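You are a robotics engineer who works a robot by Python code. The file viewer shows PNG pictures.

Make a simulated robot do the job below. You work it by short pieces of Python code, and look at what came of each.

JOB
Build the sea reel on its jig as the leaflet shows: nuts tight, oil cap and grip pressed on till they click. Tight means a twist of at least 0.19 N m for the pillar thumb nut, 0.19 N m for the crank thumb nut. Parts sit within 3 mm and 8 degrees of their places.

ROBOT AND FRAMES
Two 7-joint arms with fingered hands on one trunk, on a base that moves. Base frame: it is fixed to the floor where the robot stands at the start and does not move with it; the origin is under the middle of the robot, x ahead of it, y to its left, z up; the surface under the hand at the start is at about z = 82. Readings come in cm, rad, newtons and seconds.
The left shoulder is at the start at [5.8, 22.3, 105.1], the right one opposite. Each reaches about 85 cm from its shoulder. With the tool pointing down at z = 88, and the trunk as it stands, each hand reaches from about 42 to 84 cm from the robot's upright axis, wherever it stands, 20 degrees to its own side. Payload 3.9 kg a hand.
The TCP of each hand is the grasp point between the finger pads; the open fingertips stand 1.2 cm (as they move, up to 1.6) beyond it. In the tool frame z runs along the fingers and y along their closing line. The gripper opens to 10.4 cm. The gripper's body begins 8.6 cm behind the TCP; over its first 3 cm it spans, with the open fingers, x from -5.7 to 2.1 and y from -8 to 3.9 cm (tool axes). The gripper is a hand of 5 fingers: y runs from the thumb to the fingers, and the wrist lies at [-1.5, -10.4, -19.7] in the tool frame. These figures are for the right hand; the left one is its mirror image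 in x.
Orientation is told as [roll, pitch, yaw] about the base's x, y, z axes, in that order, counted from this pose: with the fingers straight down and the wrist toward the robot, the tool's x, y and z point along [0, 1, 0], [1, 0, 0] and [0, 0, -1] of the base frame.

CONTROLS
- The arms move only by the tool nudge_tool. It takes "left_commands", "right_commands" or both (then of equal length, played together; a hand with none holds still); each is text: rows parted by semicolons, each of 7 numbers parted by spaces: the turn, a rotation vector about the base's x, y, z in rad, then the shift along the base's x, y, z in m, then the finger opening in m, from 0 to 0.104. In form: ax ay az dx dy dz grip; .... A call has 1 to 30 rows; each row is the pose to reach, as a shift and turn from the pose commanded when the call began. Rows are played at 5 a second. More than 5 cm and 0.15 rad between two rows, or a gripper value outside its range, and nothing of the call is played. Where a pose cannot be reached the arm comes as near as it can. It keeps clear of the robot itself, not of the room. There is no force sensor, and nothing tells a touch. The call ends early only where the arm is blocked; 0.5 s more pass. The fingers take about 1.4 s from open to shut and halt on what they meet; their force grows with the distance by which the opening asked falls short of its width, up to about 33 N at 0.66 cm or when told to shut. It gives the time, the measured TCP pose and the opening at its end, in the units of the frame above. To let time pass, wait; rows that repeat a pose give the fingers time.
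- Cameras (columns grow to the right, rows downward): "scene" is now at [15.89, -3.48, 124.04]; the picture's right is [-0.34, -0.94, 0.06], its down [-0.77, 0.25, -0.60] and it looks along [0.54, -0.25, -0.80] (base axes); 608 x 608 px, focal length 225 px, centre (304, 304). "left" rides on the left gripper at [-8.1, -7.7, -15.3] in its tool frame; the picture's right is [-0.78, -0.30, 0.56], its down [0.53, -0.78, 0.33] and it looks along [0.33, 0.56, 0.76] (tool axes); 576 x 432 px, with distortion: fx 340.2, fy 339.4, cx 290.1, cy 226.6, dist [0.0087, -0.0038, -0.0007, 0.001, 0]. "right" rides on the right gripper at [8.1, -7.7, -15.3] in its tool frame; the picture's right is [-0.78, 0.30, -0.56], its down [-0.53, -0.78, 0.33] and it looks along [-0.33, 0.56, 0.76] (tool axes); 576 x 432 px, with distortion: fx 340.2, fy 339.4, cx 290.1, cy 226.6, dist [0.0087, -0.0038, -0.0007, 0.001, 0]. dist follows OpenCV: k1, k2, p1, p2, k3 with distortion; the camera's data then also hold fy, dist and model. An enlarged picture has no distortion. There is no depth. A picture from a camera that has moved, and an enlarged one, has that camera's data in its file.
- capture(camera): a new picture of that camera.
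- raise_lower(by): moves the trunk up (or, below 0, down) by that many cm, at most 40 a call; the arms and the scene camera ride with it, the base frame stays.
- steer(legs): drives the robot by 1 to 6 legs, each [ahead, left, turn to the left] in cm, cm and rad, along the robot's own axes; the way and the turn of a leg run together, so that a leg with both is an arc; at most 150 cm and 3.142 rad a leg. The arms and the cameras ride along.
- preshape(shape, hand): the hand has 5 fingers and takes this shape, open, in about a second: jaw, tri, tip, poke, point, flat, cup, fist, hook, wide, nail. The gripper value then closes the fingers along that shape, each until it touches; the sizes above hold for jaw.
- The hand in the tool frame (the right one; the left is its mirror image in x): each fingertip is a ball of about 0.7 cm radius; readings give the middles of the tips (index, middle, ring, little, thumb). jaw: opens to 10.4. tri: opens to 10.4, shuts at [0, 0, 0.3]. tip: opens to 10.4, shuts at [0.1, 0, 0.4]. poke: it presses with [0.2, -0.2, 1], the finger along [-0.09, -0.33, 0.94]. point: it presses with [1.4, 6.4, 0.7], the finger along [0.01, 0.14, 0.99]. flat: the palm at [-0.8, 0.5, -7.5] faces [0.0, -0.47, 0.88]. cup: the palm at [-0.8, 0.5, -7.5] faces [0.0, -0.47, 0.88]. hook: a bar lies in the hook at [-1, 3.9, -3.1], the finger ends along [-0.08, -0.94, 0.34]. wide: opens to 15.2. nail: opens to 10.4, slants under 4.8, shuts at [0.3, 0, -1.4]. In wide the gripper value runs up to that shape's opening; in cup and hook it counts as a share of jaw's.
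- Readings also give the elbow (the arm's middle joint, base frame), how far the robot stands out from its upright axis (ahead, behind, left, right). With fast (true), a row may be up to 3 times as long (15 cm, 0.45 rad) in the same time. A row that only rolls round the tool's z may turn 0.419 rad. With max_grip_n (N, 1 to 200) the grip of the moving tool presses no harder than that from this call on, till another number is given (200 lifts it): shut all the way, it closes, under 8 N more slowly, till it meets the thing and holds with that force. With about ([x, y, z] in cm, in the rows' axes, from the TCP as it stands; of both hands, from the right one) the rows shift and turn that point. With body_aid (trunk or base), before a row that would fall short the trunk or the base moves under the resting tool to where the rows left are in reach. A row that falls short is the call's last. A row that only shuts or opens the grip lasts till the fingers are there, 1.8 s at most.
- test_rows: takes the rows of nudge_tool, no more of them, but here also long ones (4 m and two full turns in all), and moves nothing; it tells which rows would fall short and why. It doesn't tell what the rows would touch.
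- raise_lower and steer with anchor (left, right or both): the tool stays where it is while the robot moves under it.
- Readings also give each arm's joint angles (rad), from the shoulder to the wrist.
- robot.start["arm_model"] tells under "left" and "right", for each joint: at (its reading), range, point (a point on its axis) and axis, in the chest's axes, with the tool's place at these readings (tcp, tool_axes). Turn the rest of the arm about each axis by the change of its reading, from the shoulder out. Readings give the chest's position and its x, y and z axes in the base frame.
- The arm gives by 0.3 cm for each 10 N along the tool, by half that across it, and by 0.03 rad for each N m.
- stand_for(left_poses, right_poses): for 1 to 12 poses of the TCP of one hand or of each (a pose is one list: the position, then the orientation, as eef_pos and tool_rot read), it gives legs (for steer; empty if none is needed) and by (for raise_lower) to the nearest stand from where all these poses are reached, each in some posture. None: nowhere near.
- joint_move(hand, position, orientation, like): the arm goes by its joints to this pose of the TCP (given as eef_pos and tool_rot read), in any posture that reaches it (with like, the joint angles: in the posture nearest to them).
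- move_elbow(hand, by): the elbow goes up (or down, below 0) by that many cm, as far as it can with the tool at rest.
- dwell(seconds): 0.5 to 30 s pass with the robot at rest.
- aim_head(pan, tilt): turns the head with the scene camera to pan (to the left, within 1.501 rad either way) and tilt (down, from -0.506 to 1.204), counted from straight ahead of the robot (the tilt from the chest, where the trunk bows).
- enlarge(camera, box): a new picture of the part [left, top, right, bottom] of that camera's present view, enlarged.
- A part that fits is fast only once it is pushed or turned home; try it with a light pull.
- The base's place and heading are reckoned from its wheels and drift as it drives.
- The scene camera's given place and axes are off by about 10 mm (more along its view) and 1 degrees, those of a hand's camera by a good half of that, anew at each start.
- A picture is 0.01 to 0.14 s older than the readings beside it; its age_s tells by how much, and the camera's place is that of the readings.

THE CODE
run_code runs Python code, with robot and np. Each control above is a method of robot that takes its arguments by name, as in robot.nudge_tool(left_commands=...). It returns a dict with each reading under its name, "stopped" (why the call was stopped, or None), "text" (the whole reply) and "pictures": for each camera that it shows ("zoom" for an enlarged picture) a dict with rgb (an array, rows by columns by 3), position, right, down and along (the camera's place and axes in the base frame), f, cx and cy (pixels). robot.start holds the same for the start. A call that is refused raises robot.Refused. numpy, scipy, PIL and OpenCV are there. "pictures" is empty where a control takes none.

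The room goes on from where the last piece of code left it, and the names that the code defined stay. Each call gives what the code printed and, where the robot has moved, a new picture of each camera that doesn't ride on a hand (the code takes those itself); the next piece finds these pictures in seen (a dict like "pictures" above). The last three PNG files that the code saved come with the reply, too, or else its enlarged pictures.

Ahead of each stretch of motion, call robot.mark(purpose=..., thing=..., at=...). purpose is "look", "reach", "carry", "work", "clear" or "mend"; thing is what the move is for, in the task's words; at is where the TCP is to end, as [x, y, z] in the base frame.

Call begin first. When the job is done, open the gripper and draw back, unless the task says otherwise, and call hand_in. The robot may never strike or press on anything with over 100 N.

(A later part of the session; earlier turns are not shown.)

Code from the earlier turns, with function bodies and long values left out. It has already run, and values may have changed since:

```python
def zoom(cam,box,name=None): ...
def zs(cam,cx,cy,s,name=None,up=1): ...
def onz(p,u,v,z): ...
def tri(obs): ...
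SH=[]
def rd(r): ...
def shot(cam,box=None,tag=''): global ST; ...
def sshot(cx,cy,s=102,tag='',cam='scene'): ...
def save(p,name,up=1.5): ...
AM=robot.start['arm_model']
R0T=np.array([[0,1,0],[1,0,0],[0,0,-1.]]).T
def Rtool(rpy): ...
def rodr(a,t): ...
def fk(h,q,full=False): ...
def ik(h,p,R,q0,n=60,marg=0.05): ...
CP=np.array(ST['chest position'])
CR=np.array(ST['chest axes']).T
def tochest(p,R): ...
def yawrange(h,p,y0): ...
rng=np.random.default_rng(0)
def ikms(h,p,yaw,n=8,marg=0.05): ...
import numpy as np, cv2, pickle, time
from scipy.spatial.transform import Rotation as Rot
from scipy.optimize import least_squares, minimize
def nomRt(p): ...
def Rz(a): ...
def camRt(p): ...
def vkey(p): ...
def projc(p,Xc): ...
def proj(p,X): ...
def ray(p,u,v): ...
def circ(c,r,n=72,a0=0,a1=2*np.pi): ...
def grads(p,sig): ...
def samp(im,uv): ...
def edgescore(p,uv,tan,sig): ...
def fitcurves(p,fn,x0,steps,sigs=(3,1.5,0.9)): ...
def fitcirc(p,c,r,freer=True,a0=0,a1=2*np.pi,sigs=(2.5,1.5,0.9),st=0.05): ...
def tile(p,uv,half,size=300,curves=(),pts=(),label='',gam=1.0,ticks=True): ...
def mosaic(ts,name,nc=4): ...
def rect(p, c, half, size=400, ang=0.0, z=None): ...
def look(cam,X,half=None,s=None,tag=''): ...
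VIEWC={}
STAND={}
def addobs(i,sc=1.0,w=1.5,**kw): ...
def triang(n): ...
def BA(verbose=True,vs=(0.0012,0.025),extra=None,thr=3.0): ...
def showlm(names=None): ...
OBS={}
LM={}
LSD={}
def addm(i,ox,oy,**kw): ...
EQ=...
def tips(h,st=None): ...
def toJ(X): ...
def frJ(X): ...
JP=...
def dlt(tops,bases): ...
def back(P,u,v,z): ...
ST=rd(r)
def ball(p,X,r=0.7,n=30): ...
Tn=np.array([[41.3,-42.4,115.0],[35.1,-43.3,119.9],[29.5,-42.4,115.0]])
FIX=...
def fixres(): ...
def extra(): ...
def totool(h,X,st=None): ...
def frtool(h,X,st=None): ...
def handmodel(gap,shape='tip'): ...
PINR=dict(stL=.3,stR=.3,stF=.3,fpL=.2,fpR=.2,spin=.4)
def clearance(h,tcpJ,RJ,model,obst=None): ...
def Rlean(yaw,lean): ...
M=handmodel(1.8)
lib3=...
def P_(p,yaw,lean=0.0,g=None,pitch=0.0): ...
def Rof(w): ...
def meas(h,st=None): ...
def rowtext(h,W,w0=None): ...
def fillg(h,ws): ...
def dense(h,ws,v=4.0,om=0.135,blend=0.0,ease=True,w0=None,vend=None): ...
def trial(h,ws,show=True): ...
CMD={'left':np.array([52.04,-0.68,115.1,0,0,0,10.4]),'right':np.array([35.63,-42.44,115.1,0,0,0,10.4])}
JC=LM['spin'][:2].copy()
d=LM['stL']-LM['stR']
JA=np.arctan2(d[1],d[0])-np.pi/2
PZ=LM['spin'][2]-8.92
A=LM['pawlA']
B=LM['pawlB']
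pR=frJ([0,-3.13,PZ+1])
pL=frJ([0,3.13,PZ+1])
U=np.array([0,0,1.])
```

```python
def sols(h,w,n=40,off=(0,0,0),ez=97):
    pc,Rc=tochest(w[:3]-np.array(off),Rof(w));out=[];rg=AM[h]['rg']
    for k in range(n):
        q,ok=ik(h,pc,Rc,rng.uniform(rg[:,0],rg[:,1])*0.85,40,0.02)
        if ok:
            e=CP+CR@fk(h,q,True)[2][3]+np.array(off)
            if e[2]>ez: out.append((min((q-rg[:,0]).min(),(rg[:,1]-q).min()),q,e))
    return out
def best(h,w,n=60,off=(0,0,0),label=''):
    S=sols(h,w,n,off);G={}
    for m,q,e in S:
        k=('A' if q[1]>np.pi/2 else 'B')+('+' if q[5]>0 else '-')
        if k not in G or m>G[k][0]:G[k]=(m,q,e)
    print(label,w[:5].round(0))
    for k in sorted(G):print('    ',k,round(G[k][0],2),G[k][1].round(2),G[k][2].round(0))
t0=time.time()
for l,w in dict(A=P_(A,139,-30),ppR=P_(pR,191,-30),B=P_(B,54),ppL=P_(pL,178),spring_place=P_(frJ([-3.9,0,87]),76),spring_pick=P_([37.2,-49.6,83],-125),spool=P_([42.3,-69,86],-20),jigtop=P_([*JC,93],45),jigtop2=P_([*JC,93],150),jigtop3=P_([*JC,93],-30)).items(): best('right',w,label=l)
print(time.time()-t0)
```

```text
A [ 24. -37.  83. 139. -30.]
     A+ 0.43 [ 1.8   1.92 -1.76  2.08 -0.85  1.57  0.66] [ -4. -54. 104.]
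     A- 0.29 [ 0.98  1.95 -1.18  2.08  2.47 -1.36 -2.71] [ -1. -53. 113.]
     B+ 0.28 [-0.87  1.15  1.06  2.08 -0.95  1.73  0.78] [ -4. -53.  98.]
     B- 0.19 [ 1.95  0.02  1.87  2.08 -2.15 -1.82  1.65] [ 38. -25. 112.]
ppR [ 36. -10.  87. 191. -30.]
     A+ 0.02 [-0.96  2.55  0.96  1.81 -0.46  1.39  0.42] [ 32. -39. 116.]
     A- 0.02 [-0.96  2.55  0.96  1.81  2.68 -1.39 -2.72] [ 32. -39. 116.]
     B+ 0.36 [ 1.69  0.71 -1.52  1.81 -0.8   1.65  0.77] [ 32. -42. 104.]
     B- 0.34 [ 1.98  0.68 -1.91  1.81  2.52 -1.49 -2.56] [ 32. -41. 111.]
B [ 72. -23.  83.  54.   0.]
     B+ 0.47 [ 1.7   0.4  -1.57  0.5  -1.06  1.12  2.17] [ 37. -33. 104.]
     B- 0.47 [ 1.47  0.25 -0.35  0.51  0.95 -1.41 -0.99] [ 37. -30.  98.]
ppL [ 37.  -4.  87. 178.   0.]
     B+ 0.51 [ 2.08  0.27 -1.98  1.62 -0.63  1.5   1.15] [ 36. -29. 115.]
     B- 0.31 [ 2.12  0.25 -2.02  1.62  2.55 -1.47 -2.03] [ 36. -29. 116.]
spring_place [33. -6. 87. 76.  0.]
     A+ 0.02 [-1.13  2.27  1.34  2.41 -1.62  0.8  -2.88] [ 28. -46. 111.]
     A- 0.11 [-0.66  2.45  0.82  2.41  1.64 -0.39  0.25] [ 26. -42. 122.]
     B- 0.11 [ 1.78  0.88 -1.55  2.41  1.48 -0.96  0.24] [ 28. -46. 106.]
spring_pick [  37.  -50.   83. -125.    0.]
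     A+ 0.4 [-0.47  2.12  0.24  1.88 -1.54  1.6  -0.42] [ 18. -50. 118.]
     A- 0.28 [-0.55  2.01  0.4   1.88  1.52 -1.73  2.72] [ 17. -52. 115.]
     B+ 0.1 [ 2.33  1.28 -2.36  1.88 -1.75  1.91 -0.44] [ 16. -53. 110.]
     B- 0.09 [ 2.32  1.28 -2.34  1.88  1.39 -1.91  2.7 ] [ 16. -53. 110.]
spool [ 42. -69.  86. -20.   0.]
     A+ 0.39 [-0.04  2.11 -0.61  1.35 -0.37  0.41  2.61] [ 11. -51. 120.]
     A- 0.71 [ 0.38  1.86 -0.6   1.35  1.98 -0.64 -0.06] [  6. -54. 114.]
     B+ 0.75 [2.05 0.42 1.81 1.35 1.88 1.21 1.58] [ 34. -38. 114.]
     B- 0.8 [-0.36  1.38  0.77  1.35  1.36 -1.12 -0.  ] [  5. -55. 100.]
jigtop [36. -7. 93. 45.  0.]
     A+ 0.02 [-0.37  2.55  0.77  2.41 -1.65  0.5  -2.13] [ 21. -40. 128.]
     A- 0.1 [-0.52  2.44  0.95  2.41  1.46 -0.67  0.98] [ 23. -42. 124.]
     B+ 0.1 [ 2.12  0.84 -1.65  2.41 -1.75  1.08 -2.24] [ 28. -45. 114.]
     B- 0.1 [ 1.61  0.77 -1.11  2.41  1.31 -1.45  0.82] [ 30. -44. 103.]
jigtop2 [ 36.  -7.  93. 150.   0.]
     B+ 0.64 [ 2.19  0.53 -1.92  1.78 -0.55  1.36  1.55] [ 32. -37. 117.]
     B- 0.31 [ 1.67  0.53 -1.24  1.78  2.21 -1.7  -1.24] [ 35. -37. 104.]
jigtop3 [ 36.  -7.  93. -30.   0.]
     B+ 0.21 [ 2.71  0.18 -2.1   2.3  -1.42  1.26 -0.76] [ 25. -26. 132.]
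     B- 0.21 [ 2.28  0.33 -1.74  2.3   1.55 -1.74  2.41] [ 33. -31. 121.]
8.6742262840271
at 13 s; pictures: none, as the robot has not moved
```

```python
lib4=r'''
def play(h,W,**kw):
    global ST
    for k in range(0,len(W),30):
        Wk=W[k:k+30];r=robot.nudge_tool(**{h+'_commands':rowtext(h,Wk)},**kw);ST=rd(r)
        if r['stopped']:
            print('STOPPED:',r['stopped']);print(r['text'][:600]);CMD[h]=np.array(Wk[-1]);m=meas(h);CMD[h][:6]=m[:6];return r
        CMD[h]=np.array(Wk[-1])
    return r
def stat(h,full=False):
    m=meas(h);print(h,'t',ST['time_s'],'at',m.round(2),'err',(m-CMD[h])[:6].round(2),'q',np.round(ST[h+'_joint angles'],2),'elbow',np.round(ST[h+'_elbow']))
    if full: print('   tips',ST[h+'_fingertips'],'chest',ST['chest position'])
def go(h,ws,v=4.0,om=0.135,blend=3.0,check=True,quiet=False,ease=True,**kw):
    W=dense(h,ws,v,om,blend,ease)
    if check:
        Wt=W if len(W)<=30 else [W[i] for i in np.unique(np.linspace(0,len(W)-1,30).round().astype(int))]
        t=robot.test_rows(**{h+'_commands':rowtext(h,Wt)})['text']
        if not t.startswith('every'): raise RuntimeError(t)
    r=play(h,W,**kw)
    if not quiet:stat(h,True)
    return r
def head(X=None,pan=None,tilt=None):
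    global ST
    if X is not None:
        C=np.array(ST['chest axes']).T;o=np.array(ST['chest position'])+C@[6,0,21];d=C.T@(np.array(X)-o);pan=np.arctan2(d[1],d[0]);tilt=np.arctan2(-d[2],np.hypot(d[0],d[1]))
    r=robot.aim_head(pan=float(np.clip(pan,-1.5,1.5)),tilt=float(np.clip(tilt,-0.5,1.2)));ST=rd(r)
CURSTAND=0
def shot(cam,box=None,tag=''):
    if box is None: r=robot.capture(camera=cam); p=r['pictures'][cam]
    else: r=robot.enlarge(camera=cam,box=[float(b) for b in box]); p=r['pictures']['zoom']
    p=dict(p); p['cam']=cam; p['tag']=tag; p['box']=box; p['st']=dict(ST); p['id']=len(SH); p['stand']=CURSTAND; SH.append(p)
    return p
'''
open('lib4.py','w').write(lib4);exec(lib4)
robot.mark(purpose='reach',thing='pawl',at=[24.2,-37.5,83.3])
go('right',[P_([31.5,-40.7,107],50,-10,2.4)])
pa=look('scene',frtool('right',[0,0,-3.5]),half=7);pb=shot('right');pc=look('right',frtool('right',[0,0,-2.5]),half=4)
T=tips('right')
save(tile(pa,(304,304),304,912,curves=[ball(pa,t) for t in T],gam=0.6),'a',1);save(pb,'b');save(tile(pc,(288,217),288,864,curves=[ball(pc,t) for t in T],gam=0.6),'c',1);print(pa['id'],pb['id'],pc['id'])
```

```text
right t 16.1 at [ 31.34 -40.67 107.05  49.9   -9.74  -0.23   2.15] err [-0.16  0.03  0.05 -0.1   0.26 -0.23] q [ 0.7   1.35  0.54  2.    1.95 -1.96 -0.28] elbow [ 10. -55. 100.]
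   tips [[-0.02, 1.97, 0.46], [-0.83, -0.44, -4.73], [-2.48, -0.65, -5.55], [-3.54, -0.87, -6.25], [0.01, -1.97, 0.24]] chest [2.02, -0.17, 105.42]
51 52 53
at 16 s; pictures: scene, a.png, b.png, c.png
```

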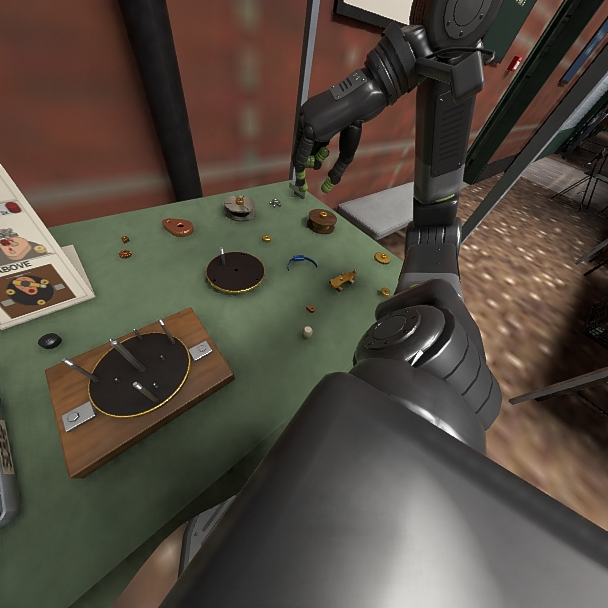

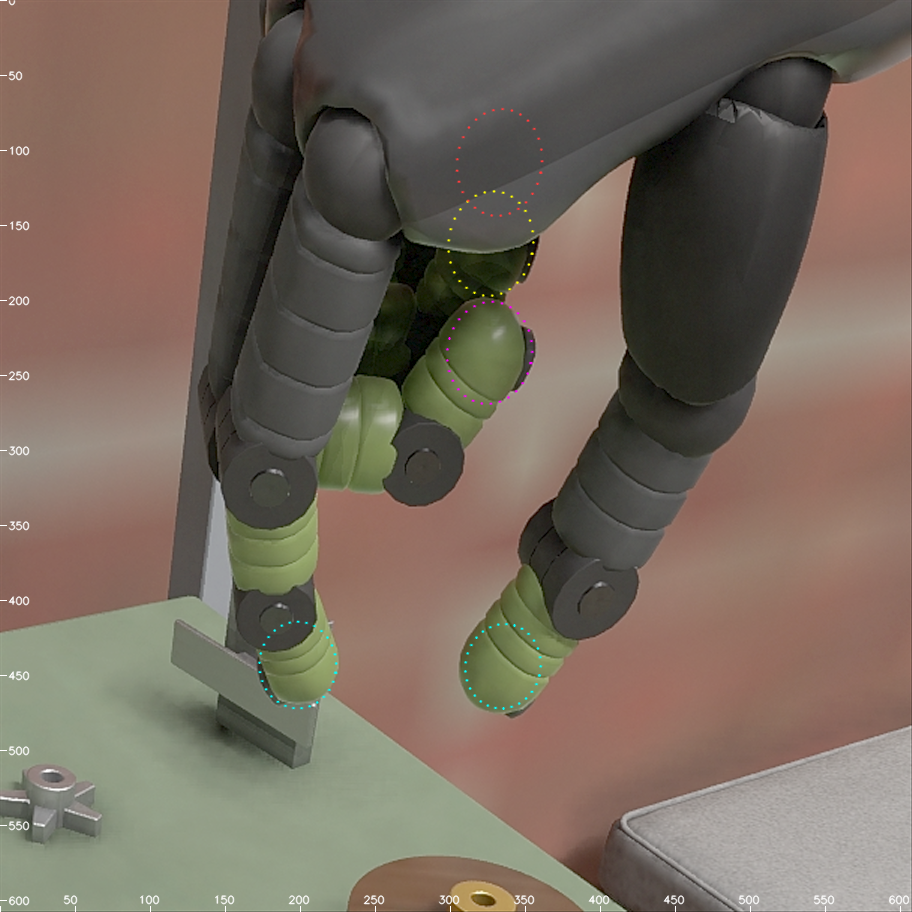

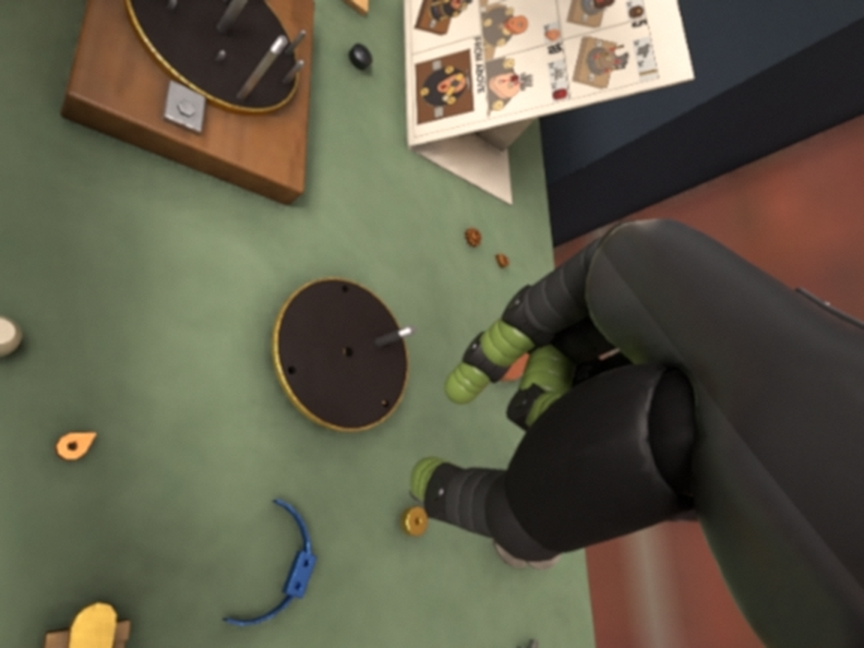

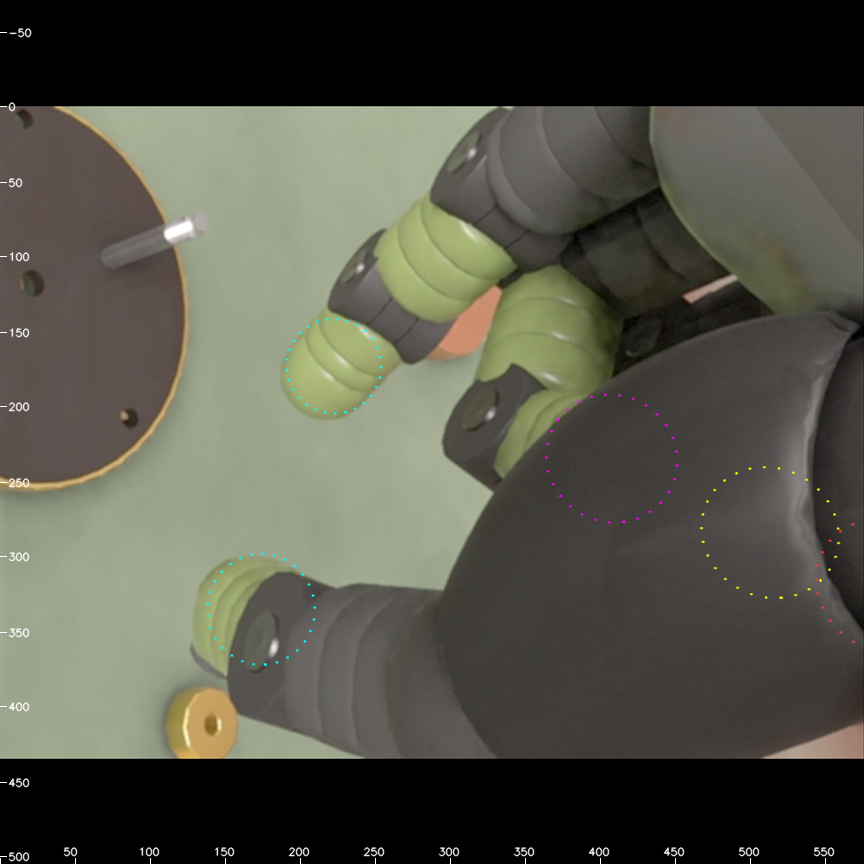

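```python
for n,o in dict(iPIP=[(51,179,324),(53,309,32)],iDIP=[(51,184,410),(53,237,109)],tIP=[(51,398,399),(53,175,355)],mDIP=[(51,282,310),(53,320,202)]).items():
    X,e=tri([(SH[i],u,v) for i,u,v in o]);print(n,totool('right',X),e)
def onplane_tool(p,u,v,x,h='right'):
    o,d=ray(p,u,v);o=totool(h,o,p['st']);d=d@Rtool(p['st'][h+'_tool_rot']);return (o+d*(x-o[0])/d[0]).round(2)
for n,(u,v,x) in dict(iMCP=(232,113,1.0),tMCP=(457,260,0.1),tCMC=(510,70,0),palmlow=(320,166,1.6),palm2=(425,103,1.6),mPIP=(160,280,-0.9),tbulge=(414,200,0),tout=(540,150,0)).items():print(n,onplane_tool(SH[51],u,v,x))
def visible(p,X,m=6):
    R,t=camRt(p);Xc=(np.array(X)-t)@R
    if Xc[2]<3:return False
    uv=projc(p,Xc);H,W=p['rgb'].shape[:2];return m<uv[0]<W-m and m<uv[1]<H-m
def harvest(cam,names,name='a',half=None,size=200,nc=6,gam=0.8):
    b=shot(cam);SH.pop();ps=[];ts=[];out=[]
    for n in names:
        X=LM[n] if isinstance(n,str) else n[1];n=n if isinstance(n,str) else n[0]
        if not visible(b,X,3):continue
        p=next((p for p in ps if visible(p,X,45)),None)
        if p is None:p=look(cam,X,half=0.1);ps.append(p)
        uv=proj(p,X);out.append((p['id'],n,uv));ts.append(tile(p,uv,half or 40,size,pts=[uv],label='%d %s'%(len(out)-1,n),gam=gam,ticks=False))
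    mosaic(ts,name,nc);global HV;HV=(out,half or 40,size,min(nc,len(ts)));return out
def take(w=1.5,**kw):
    # kw: name=(x,y) in mosaic pixels
    out,half,size,nc=HV
    for k,(i,n,uv) in enumerate(out):
        if n in kw:
            x,y=kw[n];x-=(k%nc)*size;y-=(k//nc)*size;assert -5<x<size+5 and -5<y<size+5,n
            OBS[(i,n)]=(uv[0]+(x-size/2)*2*half/size,uv[1]+(y-size/2)*2*half/size,w)
harvest('right',['pawlA','pawlAt','spr1','spr2','nut1','phC','phL','phR','phB','post','pinion','pawlB','pawlBt','stR','fpL','fpR','ppR','spR']);
```

```text
iPIP [ 1.101  3.431 -3.305] [0.1, 0.1]
iDIP [ 0.752  2.746 -0.874] [0.11, 0.11]
tIP [ 0.868 -3.003 -1.672] [0.07, 0.07]
mDIP [-0.292  0.375 -3.052] [0.08, 0.08]
iMCP [ 1.    3.15 -7.94]
tMCP [ 0.1  -3.64 -4.95]
tCMC [ 0.   -3.37 -8.99]
palmlow [ 1.6   1.14 -7.4 ]
palm2 [ 1.6  -0.86 -8.84]
mPIP [-0.9   3.54 -3.27]
tbulge [ 0.   -2.06 -6.15]
tout [ 0.   -4.81 -7.51]
at 16 s; pictures: a.png
```

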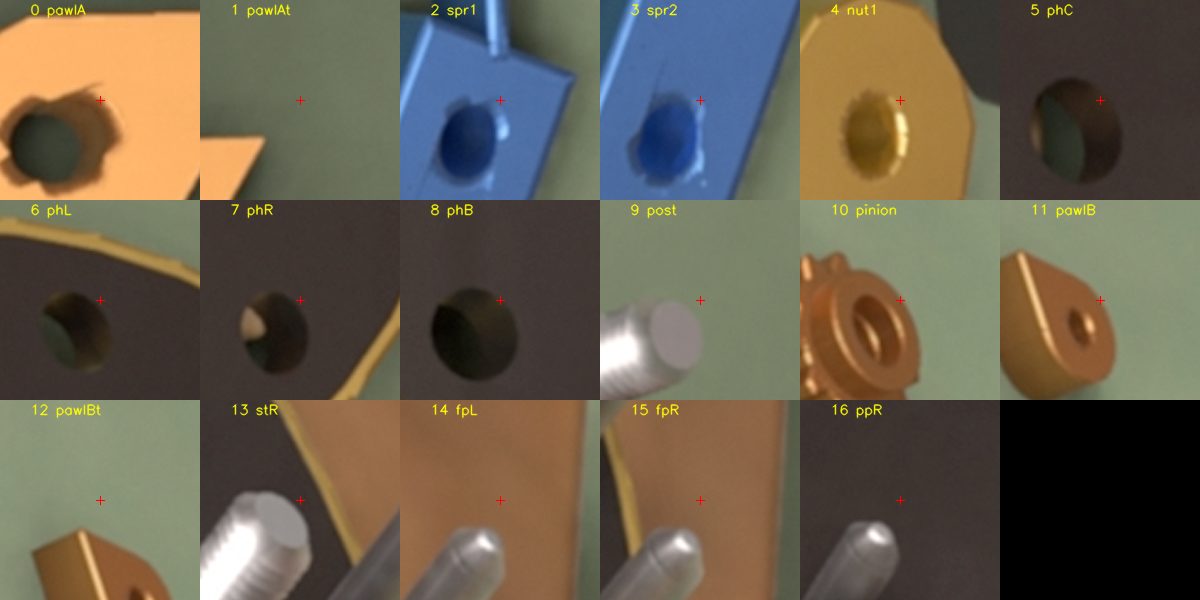

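```python
take(w=2,pawlA=(62,141),pawlAt=(265,137),spr1=(470,141),spr2=(669,139),nut1=(875,136),phC=(1076,131),phL=(75,333),phR=(274,333),phB=(474,334),post=(675,338),pinion=(879,331),pawlB=(1082,328),pawlBt=(82,530),stR=(281,520),fpL=(485,538),fpR=(685,539),ppR=(877,531))
T=tips('right',SH[51]['st']);FIX+=[(51,T[0],199,441,4),(51,T[4],335,446,4),(51,T[1],327,233,4),(53,T[0],221,176,4),(53,T[4],167,337,6)]
BA(extra=extra);showlm(['pawlA','pawlAt','pawlB','spin','stL','stR','stF','ppR','ppL']);print(np.round(fixres(),1))
def handmodel(gap,shape='tip'):
    d=(gap-2.4)/2
    iT=(0,1.95+d,0.45);iD=(0.1,2.7+d*.8,-0.9);iP=(0.45,3.4+d*.5,-3.3);iM=(1.1,3.15,-7.9)
    tT=(0,-1.95-d,0.25);tI=(0.05,-3.0-d*.75,-1.7);tM=(0.05,-3.6-d*.4,-4.9);tC=(0,-3.4,-9)
    C=[(iT,iD,0.72),(iD,iP,0.8),(iP,iM,0.9),(tT,tI,0.8),(tI,tM,0.88),((0,-3.5-d*.3,-6),tC,1.35)]
    for x,x2,dz,dy in ((-0.95,-0.83,0,0),(-2.7,-2.5,-0.8,-0.2),(-4.4,-3.55,-1.5,-0.45)):
        P=[(x,3.0+dy,-8+dz*.5),(x,3.2+dy,-3.2+dz),((x+x2)/2,0.4+dy,-3.1+dz),(x2,-0.44+dy,-4.73+dz)]
        C+=[(P[k],P[k+1],0.82) for k in range(3)]
    for x in (1.1,-0.4,-2,-3.5,-4.6): C.append(((x,1.6,-8.6-0.05*abs(x)),(x,-4.5,-12.2),1.2))
    pts=[];rs=[]
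    for a,b,r in C:
        for t in np.linspace(0,1,9):pts.append(np.array(a)*(1-t)+np.array(b)*t);rs.append(r)
    return np.array(pts),np.array(rs)
def clr(h,X,psi,lean,gaps=(1.1,1.8),dzs=(0,0.7,1.5,2.5),obst=None):
    R=Rlean(np.radians(psi),np.radians(lean));tcp=np.array(X)-R@[0,0,0.35]
    return min(clearance(h,tcp+[0,0,dz],R,handmodel(g),obst) for dz in dzs for g in gaps)
LE=(-50,-45,-40,-35,-30,-25,-10,0,10);print(LE)
for pin,psis in (('ppR',(110,120,130,190,197,204,211,218,225,235)),('ppL',(-38,-31,-24,-17,-10,45,55,175,182,189,196,203))):
    print(pin)
    for psi in psis: print(psi,''.join('%5.1f%-5s'%clr('right',[*JP[pin][:2],0.8],psi,l) for l in LE))
```

```text
cost 24.4 n 136 rms px 0.67
scene [ -0.9  16.3 -13.9] [-0.21  0.82  0.12] sd [1.4 1.3 1.2] [0.04 0.07 0.05]
left [3.8 8.6 6.5] [0.15 0.44 0.64] sd [3.3 2.9 2.2] [0.09 0.1  0.08]
right [ 2.5  0.5 -4.4] [-0.65  0.25  0.19] sd [1.9 1.8 1.5] [0.06 0.07 0.08]
big []
pawlA [ 24.21 -37.65  82.71] [0.06 0.06 0.1 ]
pawlAt [ 25.43 -37.1   82.71] [0.06 0.06 0.1 ]
pawlB [ 72.28 -22.92  82.71] [0.15 0.07 0.1 ]
spin [36.47 -6.72 94.61] [0.14 0.05 0.16]
stL [39.77 -1.87 93.  ] [0.09 0.05 0.08]
stR [ 37.11 -12.49  93.  ] [0.07 0.04 0.08]
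stF [30.86 -5.31 92.99] [0.07 0.04 0.09]
ppR [35.73 -9.73 86.77] [0.07 0.05 0.1 ]
ppL [37.23 -3.66 86.78] [0.08 0.05 0.1 ]
[-0.5 -1.5  0.7  0.7  0.9  0.  -1.8  0.8 -0.2 -1.1  0.3 -0.3 -0.4  0.5 -0.1  0.3  0.1 -0.7 -0.1  0.2 -0.8 -0.2  0.3  0. ]
(-50, -45, -40, -35, -30, -25, -10, 0, 10)
ppR
110   0.4plate  0.3spin  -0.3spin  -0.8spin  -0.8spin  -0.8spin  -0.8spin  -0.8spin  -1.3stR  
120   0.4plate  0.4stR    0.2spin  -0.4spin  -0.8spin  -0.8spin  -0.8spin  -1.0stR   -1.1stR  
130   0.1stR    0.1stR    0.1stR    0.0stR   -0.5spin  -0.8spin  -0.8spin  -1.4stR   -0.7stR  
190  -0.2stR   -0.1stR    0.0stR    0.1stR    0.1stR    0.1stR   -0.8spin  -0.7spin  -0.8spin 
197  -0.5stR   -0.4stR   -0.3stR   -0.1stR    0.2stR    0.4stR   -0.7spin  -0.7spin  -0.7spin 
204  -0.8stR   -0.7stR   -0.5stR   -0.2stR    0.1stR    0.5stR   -0.6spin  -0.5spin  -0.3spin 
211  -0.8stR   -0.8stR   -0.7stR   -0.3stR    0.1stR    0.6stR   -0.4spin  -0.2spin  -0.4stF  
218  -0.8stR   -0.8stR   -0.5stR   -0.2stR    0.2stR    0.6plate -0.2spin   0.1spin  -0.6stF  
225  -0.7stR   -0.5stR   -0.3stR   -0.0stR    0.3stR    0.6plate  0.1spin   0.4spin  -0.4spin 
235  -0.3stR   -0.1stR    0.1stR    0.3stR    0.6plate  0.6plate  0.5spin   0.2spin  -0.9spin 
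ppL
-38  -0.8stL   -0.6stL   -0.4stL   -0.1stL    0.0spin  -0.5spin  -0.6spin  -0.8spin  -0.5spin 
-31  -0.5stL   -0.3stL   -0.1stL    0.1stL    0.3spin  -0.3spin  -0.6spin  -0.8spin  -0.6spin 
-24  -0.2stL   -0.0stL    0.1stL    0.4stL    0.5spin  -0.0spin  -0.8spin  -0.8spin  -0.7spin 
-17  -0.3stL   -0.1stL    0.2stL    0.5stL    0.6plate  0.1spin  -0.8spin  -0.8spin  -0.8spin 
-10  -0.5stL   -0.2stL    0.0stL    0.3stL    0.3stL    0.3spin  -0.8spin  -0.8spin  -0.8spin 
45  -0.2stL   -0.6stL   -0.6stL   -0.8stL   -0.8stL   -0.7stL   -0.8stL   -0.9stL   -0.8stL  
55   0.3stL   -0.2stL   -0.6stL   -0.5stL   -0.8stL   -0.8stL   -0.8stL   -0.5stL   -0.9stL  
175  -0.8spin  -0.8spin  -0.7spin  -0.3spin   0.1spin  -0.2spin   0.0stL    0.0stL    0.4stL  
182  -1.1stR   -0.8stR   -0.5spin  -0.2spin  -0.1spin  -0.4spin  -0.1spin   0.4stL    0.0stL  
189  -1.2stR   -0.7stR   -0.2spin  -0.3spin  -0.3spin  -0.6spin  -0.2spin   0.6stL   -0.4stL  
196  -0.8stR   -0.4stR   -0.1spin  -0.5spin  -0.4spin  -0.7spin  -0.5spin   0.2stL   -0.7stL  
203  -0.5stR   -0.1spin  -0.1spin  -0.6spin  -0.5spin  -0.9spin  -0.6spin  -0.2stL   -1.1stL
at 16 s; pictures: none, as the robot has not moved
```

```python
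def updjig():
    global JC,JA,PZ
    ns=['stL','stR','stF','fpL','fpR','ppL','ppR','spL','spR','spin'];w=np.array([1/max(np.hypot(*LSD[n][:2]),0.03) for n in ns])
    r=least_squares(lambda x:((np.array([JP[n][:2] for n in ns])@Rz(x[2])[:2,:2].T+x[:2]-np.array([LM[n][:2] for n in ns]))*w[:,None]).ravel(),[*JC,JA]);JC=r.x[:2];JA=r.x[2]
    PZ=np.mean([LM[n][2] for n in ('stL','stR','stF')])-7.27;print('jig',JC,np.degrees(JA),PZ)
updjig()
A=LM['pawlA'].copy()
trial('right',[P_(A+7*U,141,-24),P_(A+0.3*U,141,-24),P_(A+15*U,160,-24),P_(pR+10*U,191,-24),P_(pR,191,-24)])
go('right',[P_(A+[1.5,-0.7,13],125,-22),P_(A+7*U,141,-24,2.2)])
pb=shot('right');save(pb,'b')
harvest('right',['pawlA','pawlAt','spr1','spr2','nut1','phC','phL','phR','phB','post','stR','stL','stF','spin','fpL','fpR','ppR','ppL','spR','spL'],half=60);
```

```text
jig [36.495 -6.704] -14.005990665002283 85.7255488170545
right hand would fall short: row 17, 18 (row 17: joint 1, 6 at its end (1 is at the shoulder); short by 0.4 cm and 0.017 rad; another posture of the arm reaches the last pose; with body_aid the robot looks for a place from which the rows are in reach) (of 28)
right t 19.2 at [ 24.13 -37.57  89.78 140.89 -23.95  -0.17   2.03] err [-0.08  0.08  0.07 -0.11  0.05 -0.17] q [-0.42  1.19  0.98  2.1   2.3  -2.01 -1.99] elbow [  1. -53.  96.]
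   tips [[-0.02, 1.79, 0.4], [-0.83, -0.44, -4.73], [-2.48, -0.65, -5.55], [-3.54, -0.87, -6.25], [0.01, -1.95, 0.22]] chest [2.07, -0.09, 105.55]
at 19 s; pictures: scene, b.png, a.png
```

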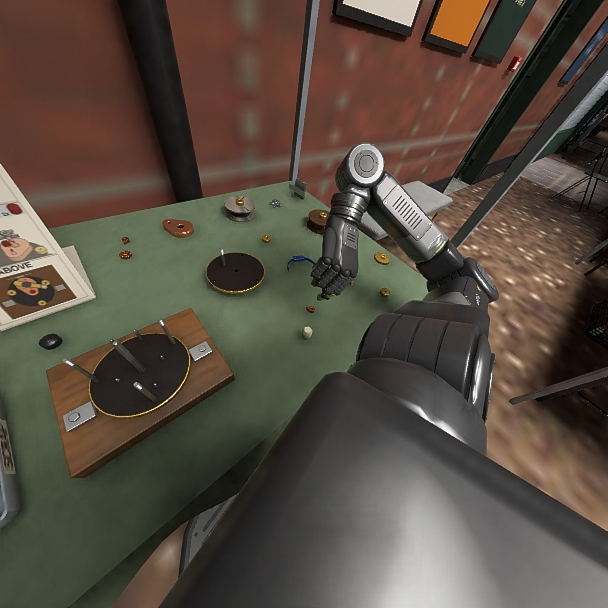

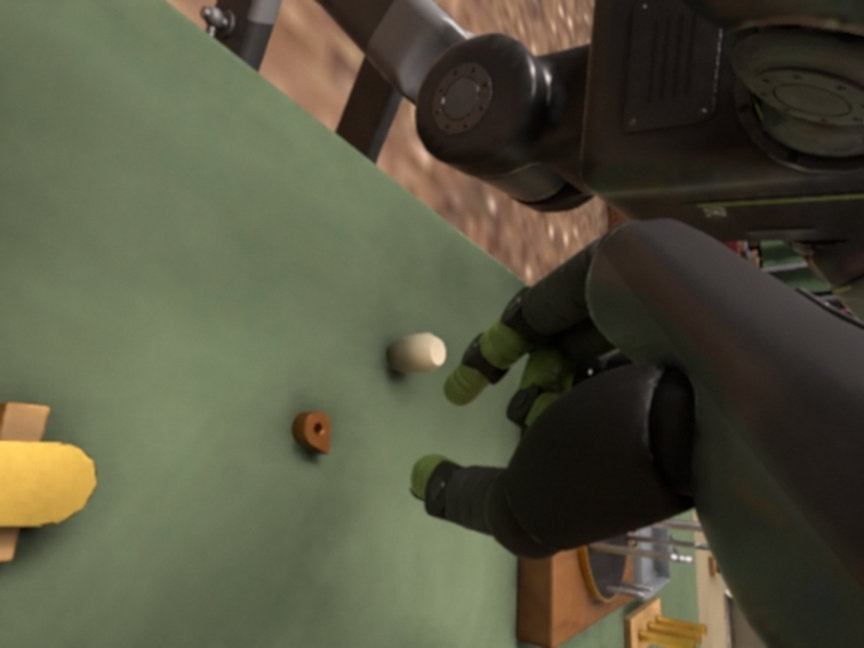

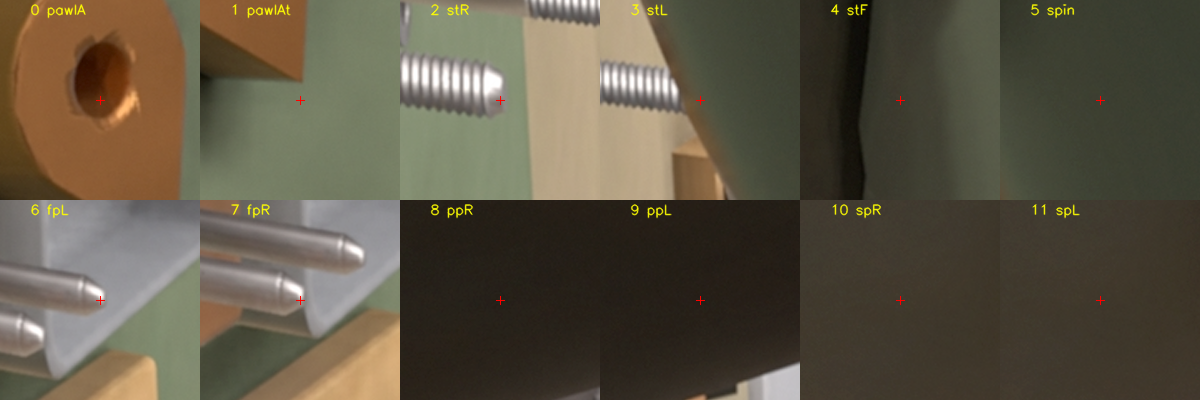

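```python
take(w=2,pawlA=(103,82),pawlAt=(302,81),stR=(502,89),fpL=(103,298),fpR=(302,294))
BA(extra=extra);showlm(['pawlA','pawlAt','ppR','stR']);updjig()
def pawlcurve(c,a,r=0.6,L=1.34,n=8):
    V=[(L,0)]+[(r*np.cos(t),r*np.sin(t)) for t in np.radians(np.arange(60,301,30))]+[(L,0)]
    V=np.array(V);P=np.vstack([np.linspace(V[i],V[i+1],n*(3 if i in(0,len(V)-2) else 1),endpoint=False) for i in range(len(V)-1)])
    return np.c_[P,0*P[:,0]]@Rz(a).T+c
A=LM['pawlA'].copy();p=look('right',A,half=0.1);aA=np.arctan2(*(LM['pawlAt']-A)[[1,0]])
x,s=fitcurves(p,lambda x:[pawlcurve([x[0],x[1],A[2]],x[2],x[3],x[4])],[A[0],A[1],aA,0.6,1.34],[.03,.03,.03,.02,.02]);print(x,np.degrees(x[2]),s)
p2=SH[32];x2,s=fitcurves(p2,lambda x:[pawlcurve([x[0],x[1],A[2]],x[2],x[3],x[4])],[A[0],A[1],aA,0.6,1.34],[.03,.03,.03,.02,.02]);print(x2,np.degrees(x2[2]),s)
p3=look('scene',A,half=0.1)
mosaic([tile(p,proj(p,A),170,500,curves=[pawlcurve([x[0],x[1],A[2]],*x[2:]),pawlcurve([x[0],x[1],A[2]-0.75],*x[2:])]),tile(p2,proj(p2,A),90,500,curves=[pawlcurve([x2[0],x2[1],A[2]],*x2[2:])]),tile(p3,proj(p3,A),50,500,curves=[pawlcurve([x[0],x[1],A[2]],*x[2:],n=2),pawlcurve([x[0],x[1],A[2]-0.75],*x[2:],n=2)])],'a')
```

```text
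cost 26.9 n 141 rms px 0.7
scene [ -1.2  16.5 -13.7] [-0.21  0.83  0.1 ] sd [1.3 1.2 1.1] [0.04 0.07 0.05]
left [3.3 9.3 7.2] [0.14 0.43 0.64] sd [3.1 2.7 2.2] [0.09 0.1  0.08]
right [ 2.6 -0.1 -4.3] [-0.65  0.29  0.15] sd [1.4 1.3 1.3] [0.05 0.05 0.05]
big []
pawlA [ 24.15 -37.66  82.72] [0.04 0.04 0.07]
pawlAt [ 25.37 -37.1   82.72] [0.04 0.04 0.07]
ppR [35.69 -9.73 86.8 ] [0.06 0.05 0.08]
stR [ 37.06 -12.49  93.02] [0.05 0.04 0.06]
jig [36.457 -6.704] -14.056939526883655 85.74534574280447
[ 24.112 -37.68    0.426   0.759   1.378] 24.389645956422058 3.405261157818167
[ 24.139 -37.65    0.416   0.752   1.377] 23.86190156615179 6.868179542126134
at 19 s; pictures: a.png
```

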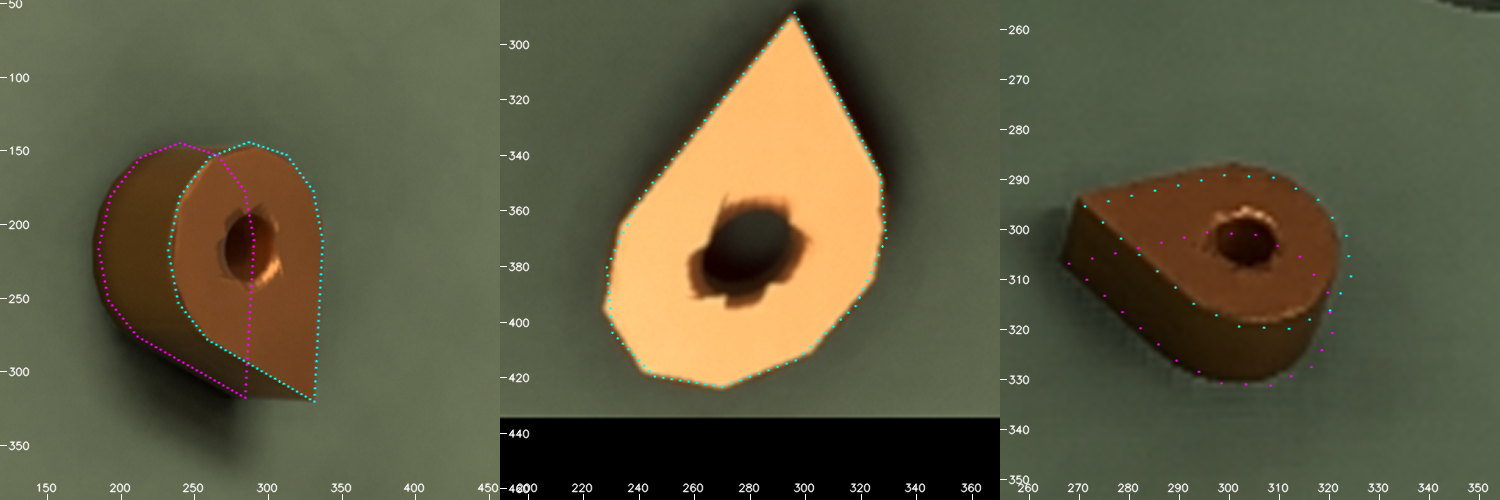

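```python
TZ=81.95
def tcpfor(X,yaw,lean=0,off=(0,-0.03,0.35),pitch=0): return np.array(X,float)-Rof(P_([0,0,0],yaw,lean,pitch=pitch))@np.array(off)
gA=tcpfor([24.14,-37.66,TZ+0.8],141,-24);print(gA)
pR=frJ([0,-3.13,PZ+0.85])
for mid,yw in (([32,-34,92],141),([34,-34,94],150),([38,-30,96],150),([36,-32,90],141)):
    print(mid,yw);trial('right',[P_(gA,141,-24),P_(gA+3*U,141,-24),P_(mid,yw,-24),P_(pR+[2,-6,11],180,-24),P_(pR+9*U,191,-24),P_(pR,191,-24),P_(pR+[1,1,-1],196,-24)])
```

```text
[ 24.027 -37.752  83.07 ]
[32, -34, 92] 141
right hand would fall short: row 15 (row 15: joint 1, 2 at its end (1 is at the shoulder); short by 0.9 cm and 0.035 rad; another posture of the arm reaches the last pose; with body_aid the robot looks for a place from which the rows are in reach) (of 15)
[34, -34, 94] 150
right hand would fall short: row 16 (row 16: joint 1, 2 at its end (1 is at the shoulder); short by 0.8 cm and 0.035 rad; another posture of the arm reaches the last pose; with body_aid the robot looks for a place from which the rows are in reach) (of 16)
[38, -30, 96] 150
right hand would fall short: row 16 (row 16: joint 1, 2 at its end (1 is at the shoulder); short by 0.8 cm and 0.035 rad; another posture of the arm reaches the last pose; with body_aid the robot looks for a place from which the rows are in reach) (of 16)
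[36, -32, 90] 141
right hand would fall short: row 16 (row 16: joint 1, 2 at its end (1 is at the shoulder); short by 0.8 cm and 0.035 rad; another posture of the arm reaches the last pose; with body_aid the robot looks for a place from which the rows are in reach) (of 16)
at 19 s; pictures: scene
```

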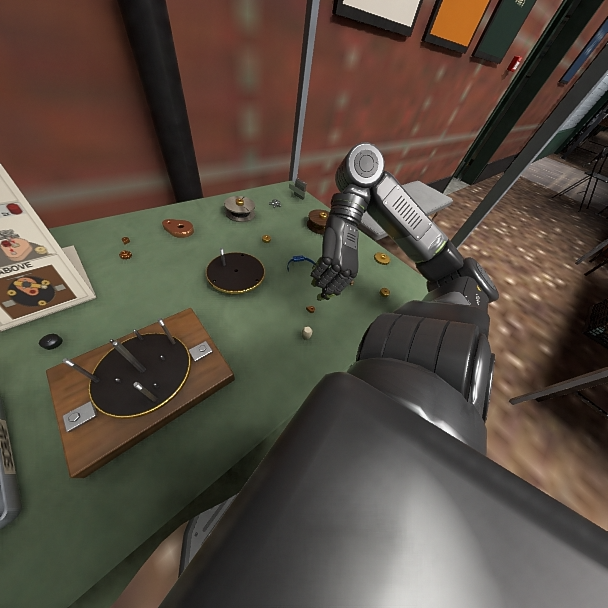

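```python
pL=frJ([0,3.13,PZ+0.85]);B=LM['pawlB'].copy()
for dz in (8,14,20):
    o=dz*U;print(dz)
    pre=[P_(gA-o,141,-24),P_(gA+3*U-o,141,-24),P_([34,-34,94]-o,150,-24),P_(pR+[2,-6,11]-o,180,-24),P_(pR+9*U-o,191,-24),P_(pR-o,191,-24)]
    trial('right',pre+[P_(pR+[1,1,-1]-o,196,-24)])
    trial('right',pre+[P_(pL+10*U-o,175,0),P_(pL-o,175,0)])
    trial('right',pre+[P_(pR+12*U-o,180,-24),P_(B+6*U-o,54,0),P_(B-o,54,0)])
```

```text
8
right hand would fall short: row 17, 18 (row 17: joint 1, 2 at its end (1 is at the shoulder); short by 0.7 cm and 0.0 rad; another posture of the arm reaches the last pose; with body_aid the robot looks for a place from which the rows are in reach) (of 18)
right hand would fall short: row 17, 18, 19, 20, 21, 22, 23 (row 17: joint 1, 2 at its end (1 is at the shoulder); short by 1.5 cm and 0.035 rad; another posture of the arm reaches the last pose; with body_aid the robot looks for a place from which the rows are in reach) (of 23)
right hand would fall short: row 24, 25, 26, 27, 28 (row 24: joint 1, 2 at its end (1 is at the shoulder); short by 0.6 cm and 0.035 rad; another posture of the arm reaches the last pose; with body_aid the robot looks for a place from which the rows are in reach) (of 28)
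14
every row is in reach 
every row is in reach 
right hand would fall short: row 28 (row 28: the arm is stretched; short by 4.4 cm and 0.0 rad; the last pose is in reach with the trunk moved by -10.0 cm; with body_aid the robot looks for a place from which the rows are in reach) (of 28)
20
every row is in reach 
every row is in reach 
right hand would fall short: row 27, 28 (row 27: the arm is stretched; short by 1.7 cm and 0.087 rad; the last pose is in reach with the trunk moved by -10.0 cm; with body_aid the robot looks for a place from which the rows are in reach) (of 28)
at 19 s; pictures: scene
```

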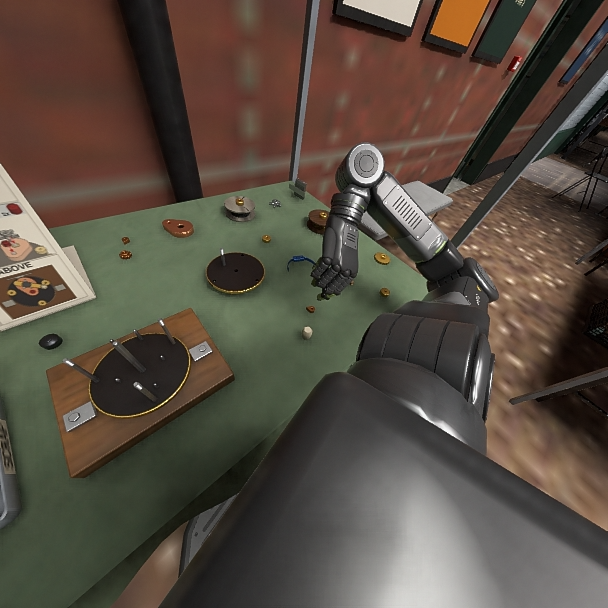

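```python
def sync(h,keepg=True):
    m=meas(h);CMD[h][:3]=m[:3];CMD[h][3:6]=m[3:6]
robot.mark(purpose='reach',thing='pawl',at=[24.0,-37.75,83.1])
r=robot.raise_lower(by=14,anchor='right');ST=rd(r);print(r['text']);sync('left');stat('right')
harvest('right',['pawlA','pawlAt','stR','fpL','fpR'],half=60);
```

```text
time_s: 21.9
left_eef_pos: [52.04, -0.64, 129.11]
left_tool_rot: [-0.001, -0.001, 0.002]
left_finger_gap: 10.39
left_shape: jaw
left_fingertips: [[-0.61, 5.8, 0.31], [1.03, 5.91, 0.41], [2.83, 5.98, 0.05], [4.39, 5.64, -1.92], [0.04, -6.0, 0.24]]
left_joint angles: [2.121, 0.18, -1.403, 1.241, -1.731, 1.667, -2.094]
left_elbow: [29.45, 26.13, 136.36]
right_eef_pos: [24.15, -37.6, 89.78]
right_tool_rot: [-0.418, -0.003, 2.458]
right_finger_gap: 2.03
right_shape: tip
right_fingertips: [[-0.02, 1.79, 0.4], [-0.83, -0.44, -4.73], [-2.48, -0.65, -5.55], [-3.54, -0.87, -6.25], [0.01, -1.95, 0.22]]
right_joint angles: [-0.466, 1.189, 0.405, 1.929, 1.962, -1.721, -2.346]
right_elbow: [-2.04, -53.18, 109.3]
trunk travel left (down, up): [-31.5, 7.6]
robot x, y, heading: [0.57, -0.1, 0.0]
stands out: [59.6, 35.9, 33.1, 60.0]
chest position: [-2.39, -0.25, 119.87]
chest axes: [[0.9997, 0.0001, -0.0234], [0.0, 1.0, 0.0021], [0.0234, -0.002, 0.9997]]
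head pan, tilt: [-0.949, 0.798]
right t 21.9 at [ 24.15 -37.6   89.78 140.83 -23.95  -0.17   2.03] err [-0.06  0.05  0.07 -0.17  0.05 -0.17] q [-0.47  1.19  0.4   1.93  1.96 -1.72 -2.35] elbow [ -2. -53. 109.]
at 22 s; pictures: scene, a.png
```

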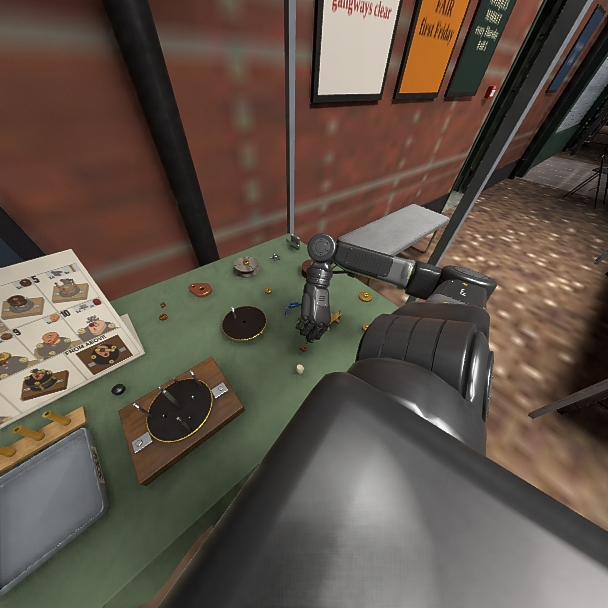

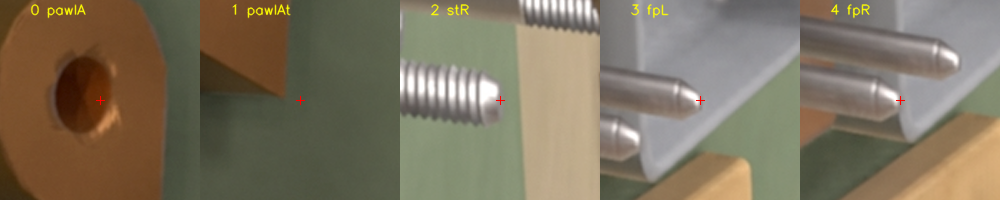

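```python
take(w=2,pawlA=(84,95),pawlAt=(285,96),stR=(496,103),fpL=(698,102),fpR=(897,102))
BA(extra=extra);showlm(['pawlA','pawlAt','ppR','stR'])
for k,v in VIEWC.items():print(k[0],np.array(k[1:4]),(v[:3]*1000).round(1),v[3:].round(3))
seenk=set()
for p in SH:
    if p['cam']=='right' and vkey(p) not in seenk:
        seenk.add(vkey(p));R,t=nomRt(p);st=p['st'];Rt=Rtool(st['right_tool_rot']);print(p['id'],totool('right',t,st),(Rot.from_matrix(Rt.T@R).as_rotvec()).round(4))
```

```text
cost 30.9 n 146 rms px 0.76
scene [ -1.4  16.4 -13.7] [-0.21  0.82  0.1 ] sd [1.3 1.1 1.1] [0.04 0.06 0.04]
left [3.3 9.1 7.2] [0.15 0.43 0.65] sd [3.1 2.7 2.2] [0.09 0.1  0.08]
right [ 2.9 -0.4 -4.4] [-0.63  0.31  0.17] sd [1.4 1.2 1.3] [0.05 0.05 0.05]
big []
pawlA [ 24.15 -37.67  82.68] [0.03 0.04 0.06]
pawlAt [ 25.37 -37.12  82.68] [0.03 0.04 0.06]
ppR [35.7  -9.73 86.77] [0.06 0.05 0.07]
stR [ 37.08 -12.5   92.99] [0.05 0.04 0.06]
left [ 44.43  -8.77 130.35] [0.1 0.2 0.1] [0.    0.001 0.002]
right [ 27.98 -34.51 130.34] [-1.2 -0.1  0.6] [-0.01   0.001  0.005]
scene [ 12.53  -7.66 124.37] [-1.2  0.5 -0.4] [ 0.004 -0.003  0.003]
scene [ 15.74   2.91 123.85] [ 0.3 -0.1  0.3] [-0.005 -0.002  0.001]
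scene [ 15.89  -3.48 124.04] [-0.4 -0.2 -0.1] [-0.001  0.014  0.004]
right [ 18.36 -39.89 120.58] [1.2 0.3 0. ] [ 0.005 -0.016 -0.006]
right [ 21.46 -53.   100.35] [-0.1 -0.4 -0.3] [-0.022  0.002 -0.015]
right [ 21.44 -53.13 100.29] [ 0.2  0.2 -0.4] [0.026 0.014 0.016]
12 [  7.942  -7.714 -15.217] [-0.673  0.675  2.506]
26 [  7.963  -7.704 -15.221] [-0.674  0.673  2.506]
47 [  7.953  -7.694 -15.211] [-0.673  0.673  2.506]
52 [  7.987  -7.709 -15.13 ] [-0.674  0.67   2.508]
63 [  8.181  -7.63  -15.225] [-0.674  0.671  2.506]
71 [  8.292  -7.676 -15.209] [-0.674  0.672  2.508]
at 22 s; pictures: none, as the robot has not moved
```

```python
MOUNT={}
for h,i in (('right',12),('left',11)):
    R,t=nomRt(SH[i]);MOUNT[h]=(Rtool(SH[i]['st'][h+'_tool_rot']).T@R,np.array([8.1 if h=='right' else -8.1,-7.7,-15.3]))
def givenRt(p):
    R=np.array([p['right'],p['down'],p['along']],float).T
    U_,_,V=np.linalg.svd(R);return U_@V,np.array(p['position'],float)
USETCP=True
def nomRt(p):
    if p['cam']=='scene' or not USETCP: return givenRt(p)
    h=p['cam'];Rt=Rtool(p['st'][h+'_tool_rot']);return Rt@MOUNT[h][0],np.array(p['st'][h+'_eef_pos'])+Rt@MOUNT[h][1]
for USETCP in (False,True):
    BA(extra=extra);showlm(['pawlA','ppR','stR']);print(np.round(fixres(),1))
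    for k,v in VIEWC.items():print(k[0],np.array(k[1:4]),(v[:3]*1000).round(1),v[3:].round(3))
```

```text
cost 30.9 n 146 rms px 0.76
scene [ -1.4  16.4 -13.7] [-0.21  0.82  0.1 ] sd [1.3 1.1 1.1] [0.04 0.06 0.04]
left [3.3 9.1 7.2] [0.15 0.43 0.65] sd [3.1 2.7 2.2] [0.09 0.1  0.08]
right [ 2.9 -0.4 -4.4] [-0.63  0.31  0.17] sd [1.4 1.2 1.3] [0.05 0.05 0.05]
big []
pawlA [ 24.15 -37.67  82.68] [0.03 0.04 0.06]
ppR [35.7  -9.73 86.77] [0.06 0.05 0.07]
stR [ 37.08 -12.5   92.99] [0.05 0.04 0.06]
[-0.6 -1.6  0.6  0.7  0.7 -0.  -2.   0.1 -0.3 -1.8  0.2 -0.2 -0.4  0.6 -0.2  0.2  0.  -0.8 -0.2  0.2 -0.7 -0.8  0.4 -0.4]
left [ 44.43  -8.77 130.35] [0.1 0.2 0.1] [0.    0.001 0.002]
right [ 27.98 -34.51 130.34] [-1.2 -0.1  0.6] [-0.01   0.001  0.005]
scene [ 12.53  -7.66 124.37] [-1.2  0.5 -0.4] [ 0.004 -0.003  0.003]
scene [ 15.74   2.91 123.85] [ 0.3 -0.1  0.3] [-0.005 -0.002  0.001]
scene [ 15.89  -3.48 124.04] [-0.4 -0.2 -0.1] [-0.001  0.014  0.004]
right [ 18.36 -39.89 120.58] [1.2 0.3 0. ] [ 0.005 -0.016 -0.006]
right [ 21.46 -53.   100.35] [-0.1 -0.4 -0.3] [-0.022  0.002 -0.015]
right [ 21.44 -53.13 100.29] [ 0.2  0.2 -0.4] [0.026 0.014 0.016]
cost 26.1 n 146 rms px 0.7
scene [ -1.2  16.4 -14.1] [-0.21  0.8   0.11] sd [1.3 1.1 1.1] [0.04 0.06 0.04]
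left [1.4 9.4 8.1] [0.08 0.41 0.73] sd [3.1 2.7 2.2] [0.09 0.1  0.08]
right [ 1.1 -0.2 -5.4] [-0.62  0.33  0.32] sd [1.4 1.2 1.3] [0.05 0.05 0.05]
big []
pawlA [ 24.2  -37.59  82.83] [0.03 0.04 0.06]
ppR [35.68 -9.71 86.89] [0.05 0.05 0.07]
stR [ 37.06 -12.47  93.08] [0.05 0.04 0.06]
[-0.5 -1.5  0.7  0.8  0.9  0.1 -1.3  1.   0.2 -0.9  0.2 -0.4 -0.3  0.5 -0.1  0.4  0.1 -0.6 -0.1  0.4 -1.   0.4  0.1  0.5]
left [ 44.43  -8.77 130.35] [0.  0.2 0.1] [0.    0.001 0.002]
right [ 27.98 -34.51 130.34] [-0.4 -0.6  0.3] [-0.002  0.01  -0.016]
scene [ 12.53  -7.66 124.37] [-0.8 -0.2 -0.3] [-0.005 -0.005 -0.001]
scene [ 15.74   2.91 123.85] [0.2 0.4 0.1] [ 0.002 -0.001 -0.002]
scene [ 15.89  -3.48 124.04] [-0.1 -0.3 -0.3] [-0.002  0.011  0.007]
right [ 18.36 -39.89 120.58] [-0.6  0.5  0.1] [0.003 0.001 0.02 ]
right [ 21.46 -53.   100.35] [ 0.7  0.5 -0.7] [-0.    -0.004 -0.005]
right [ 21.44 -53.13 100.29] [ 0.3 -0.3  0.2] [-0.003 -0.006  0.002]
at 22 s; pictures: none, as the robot has not moved
```

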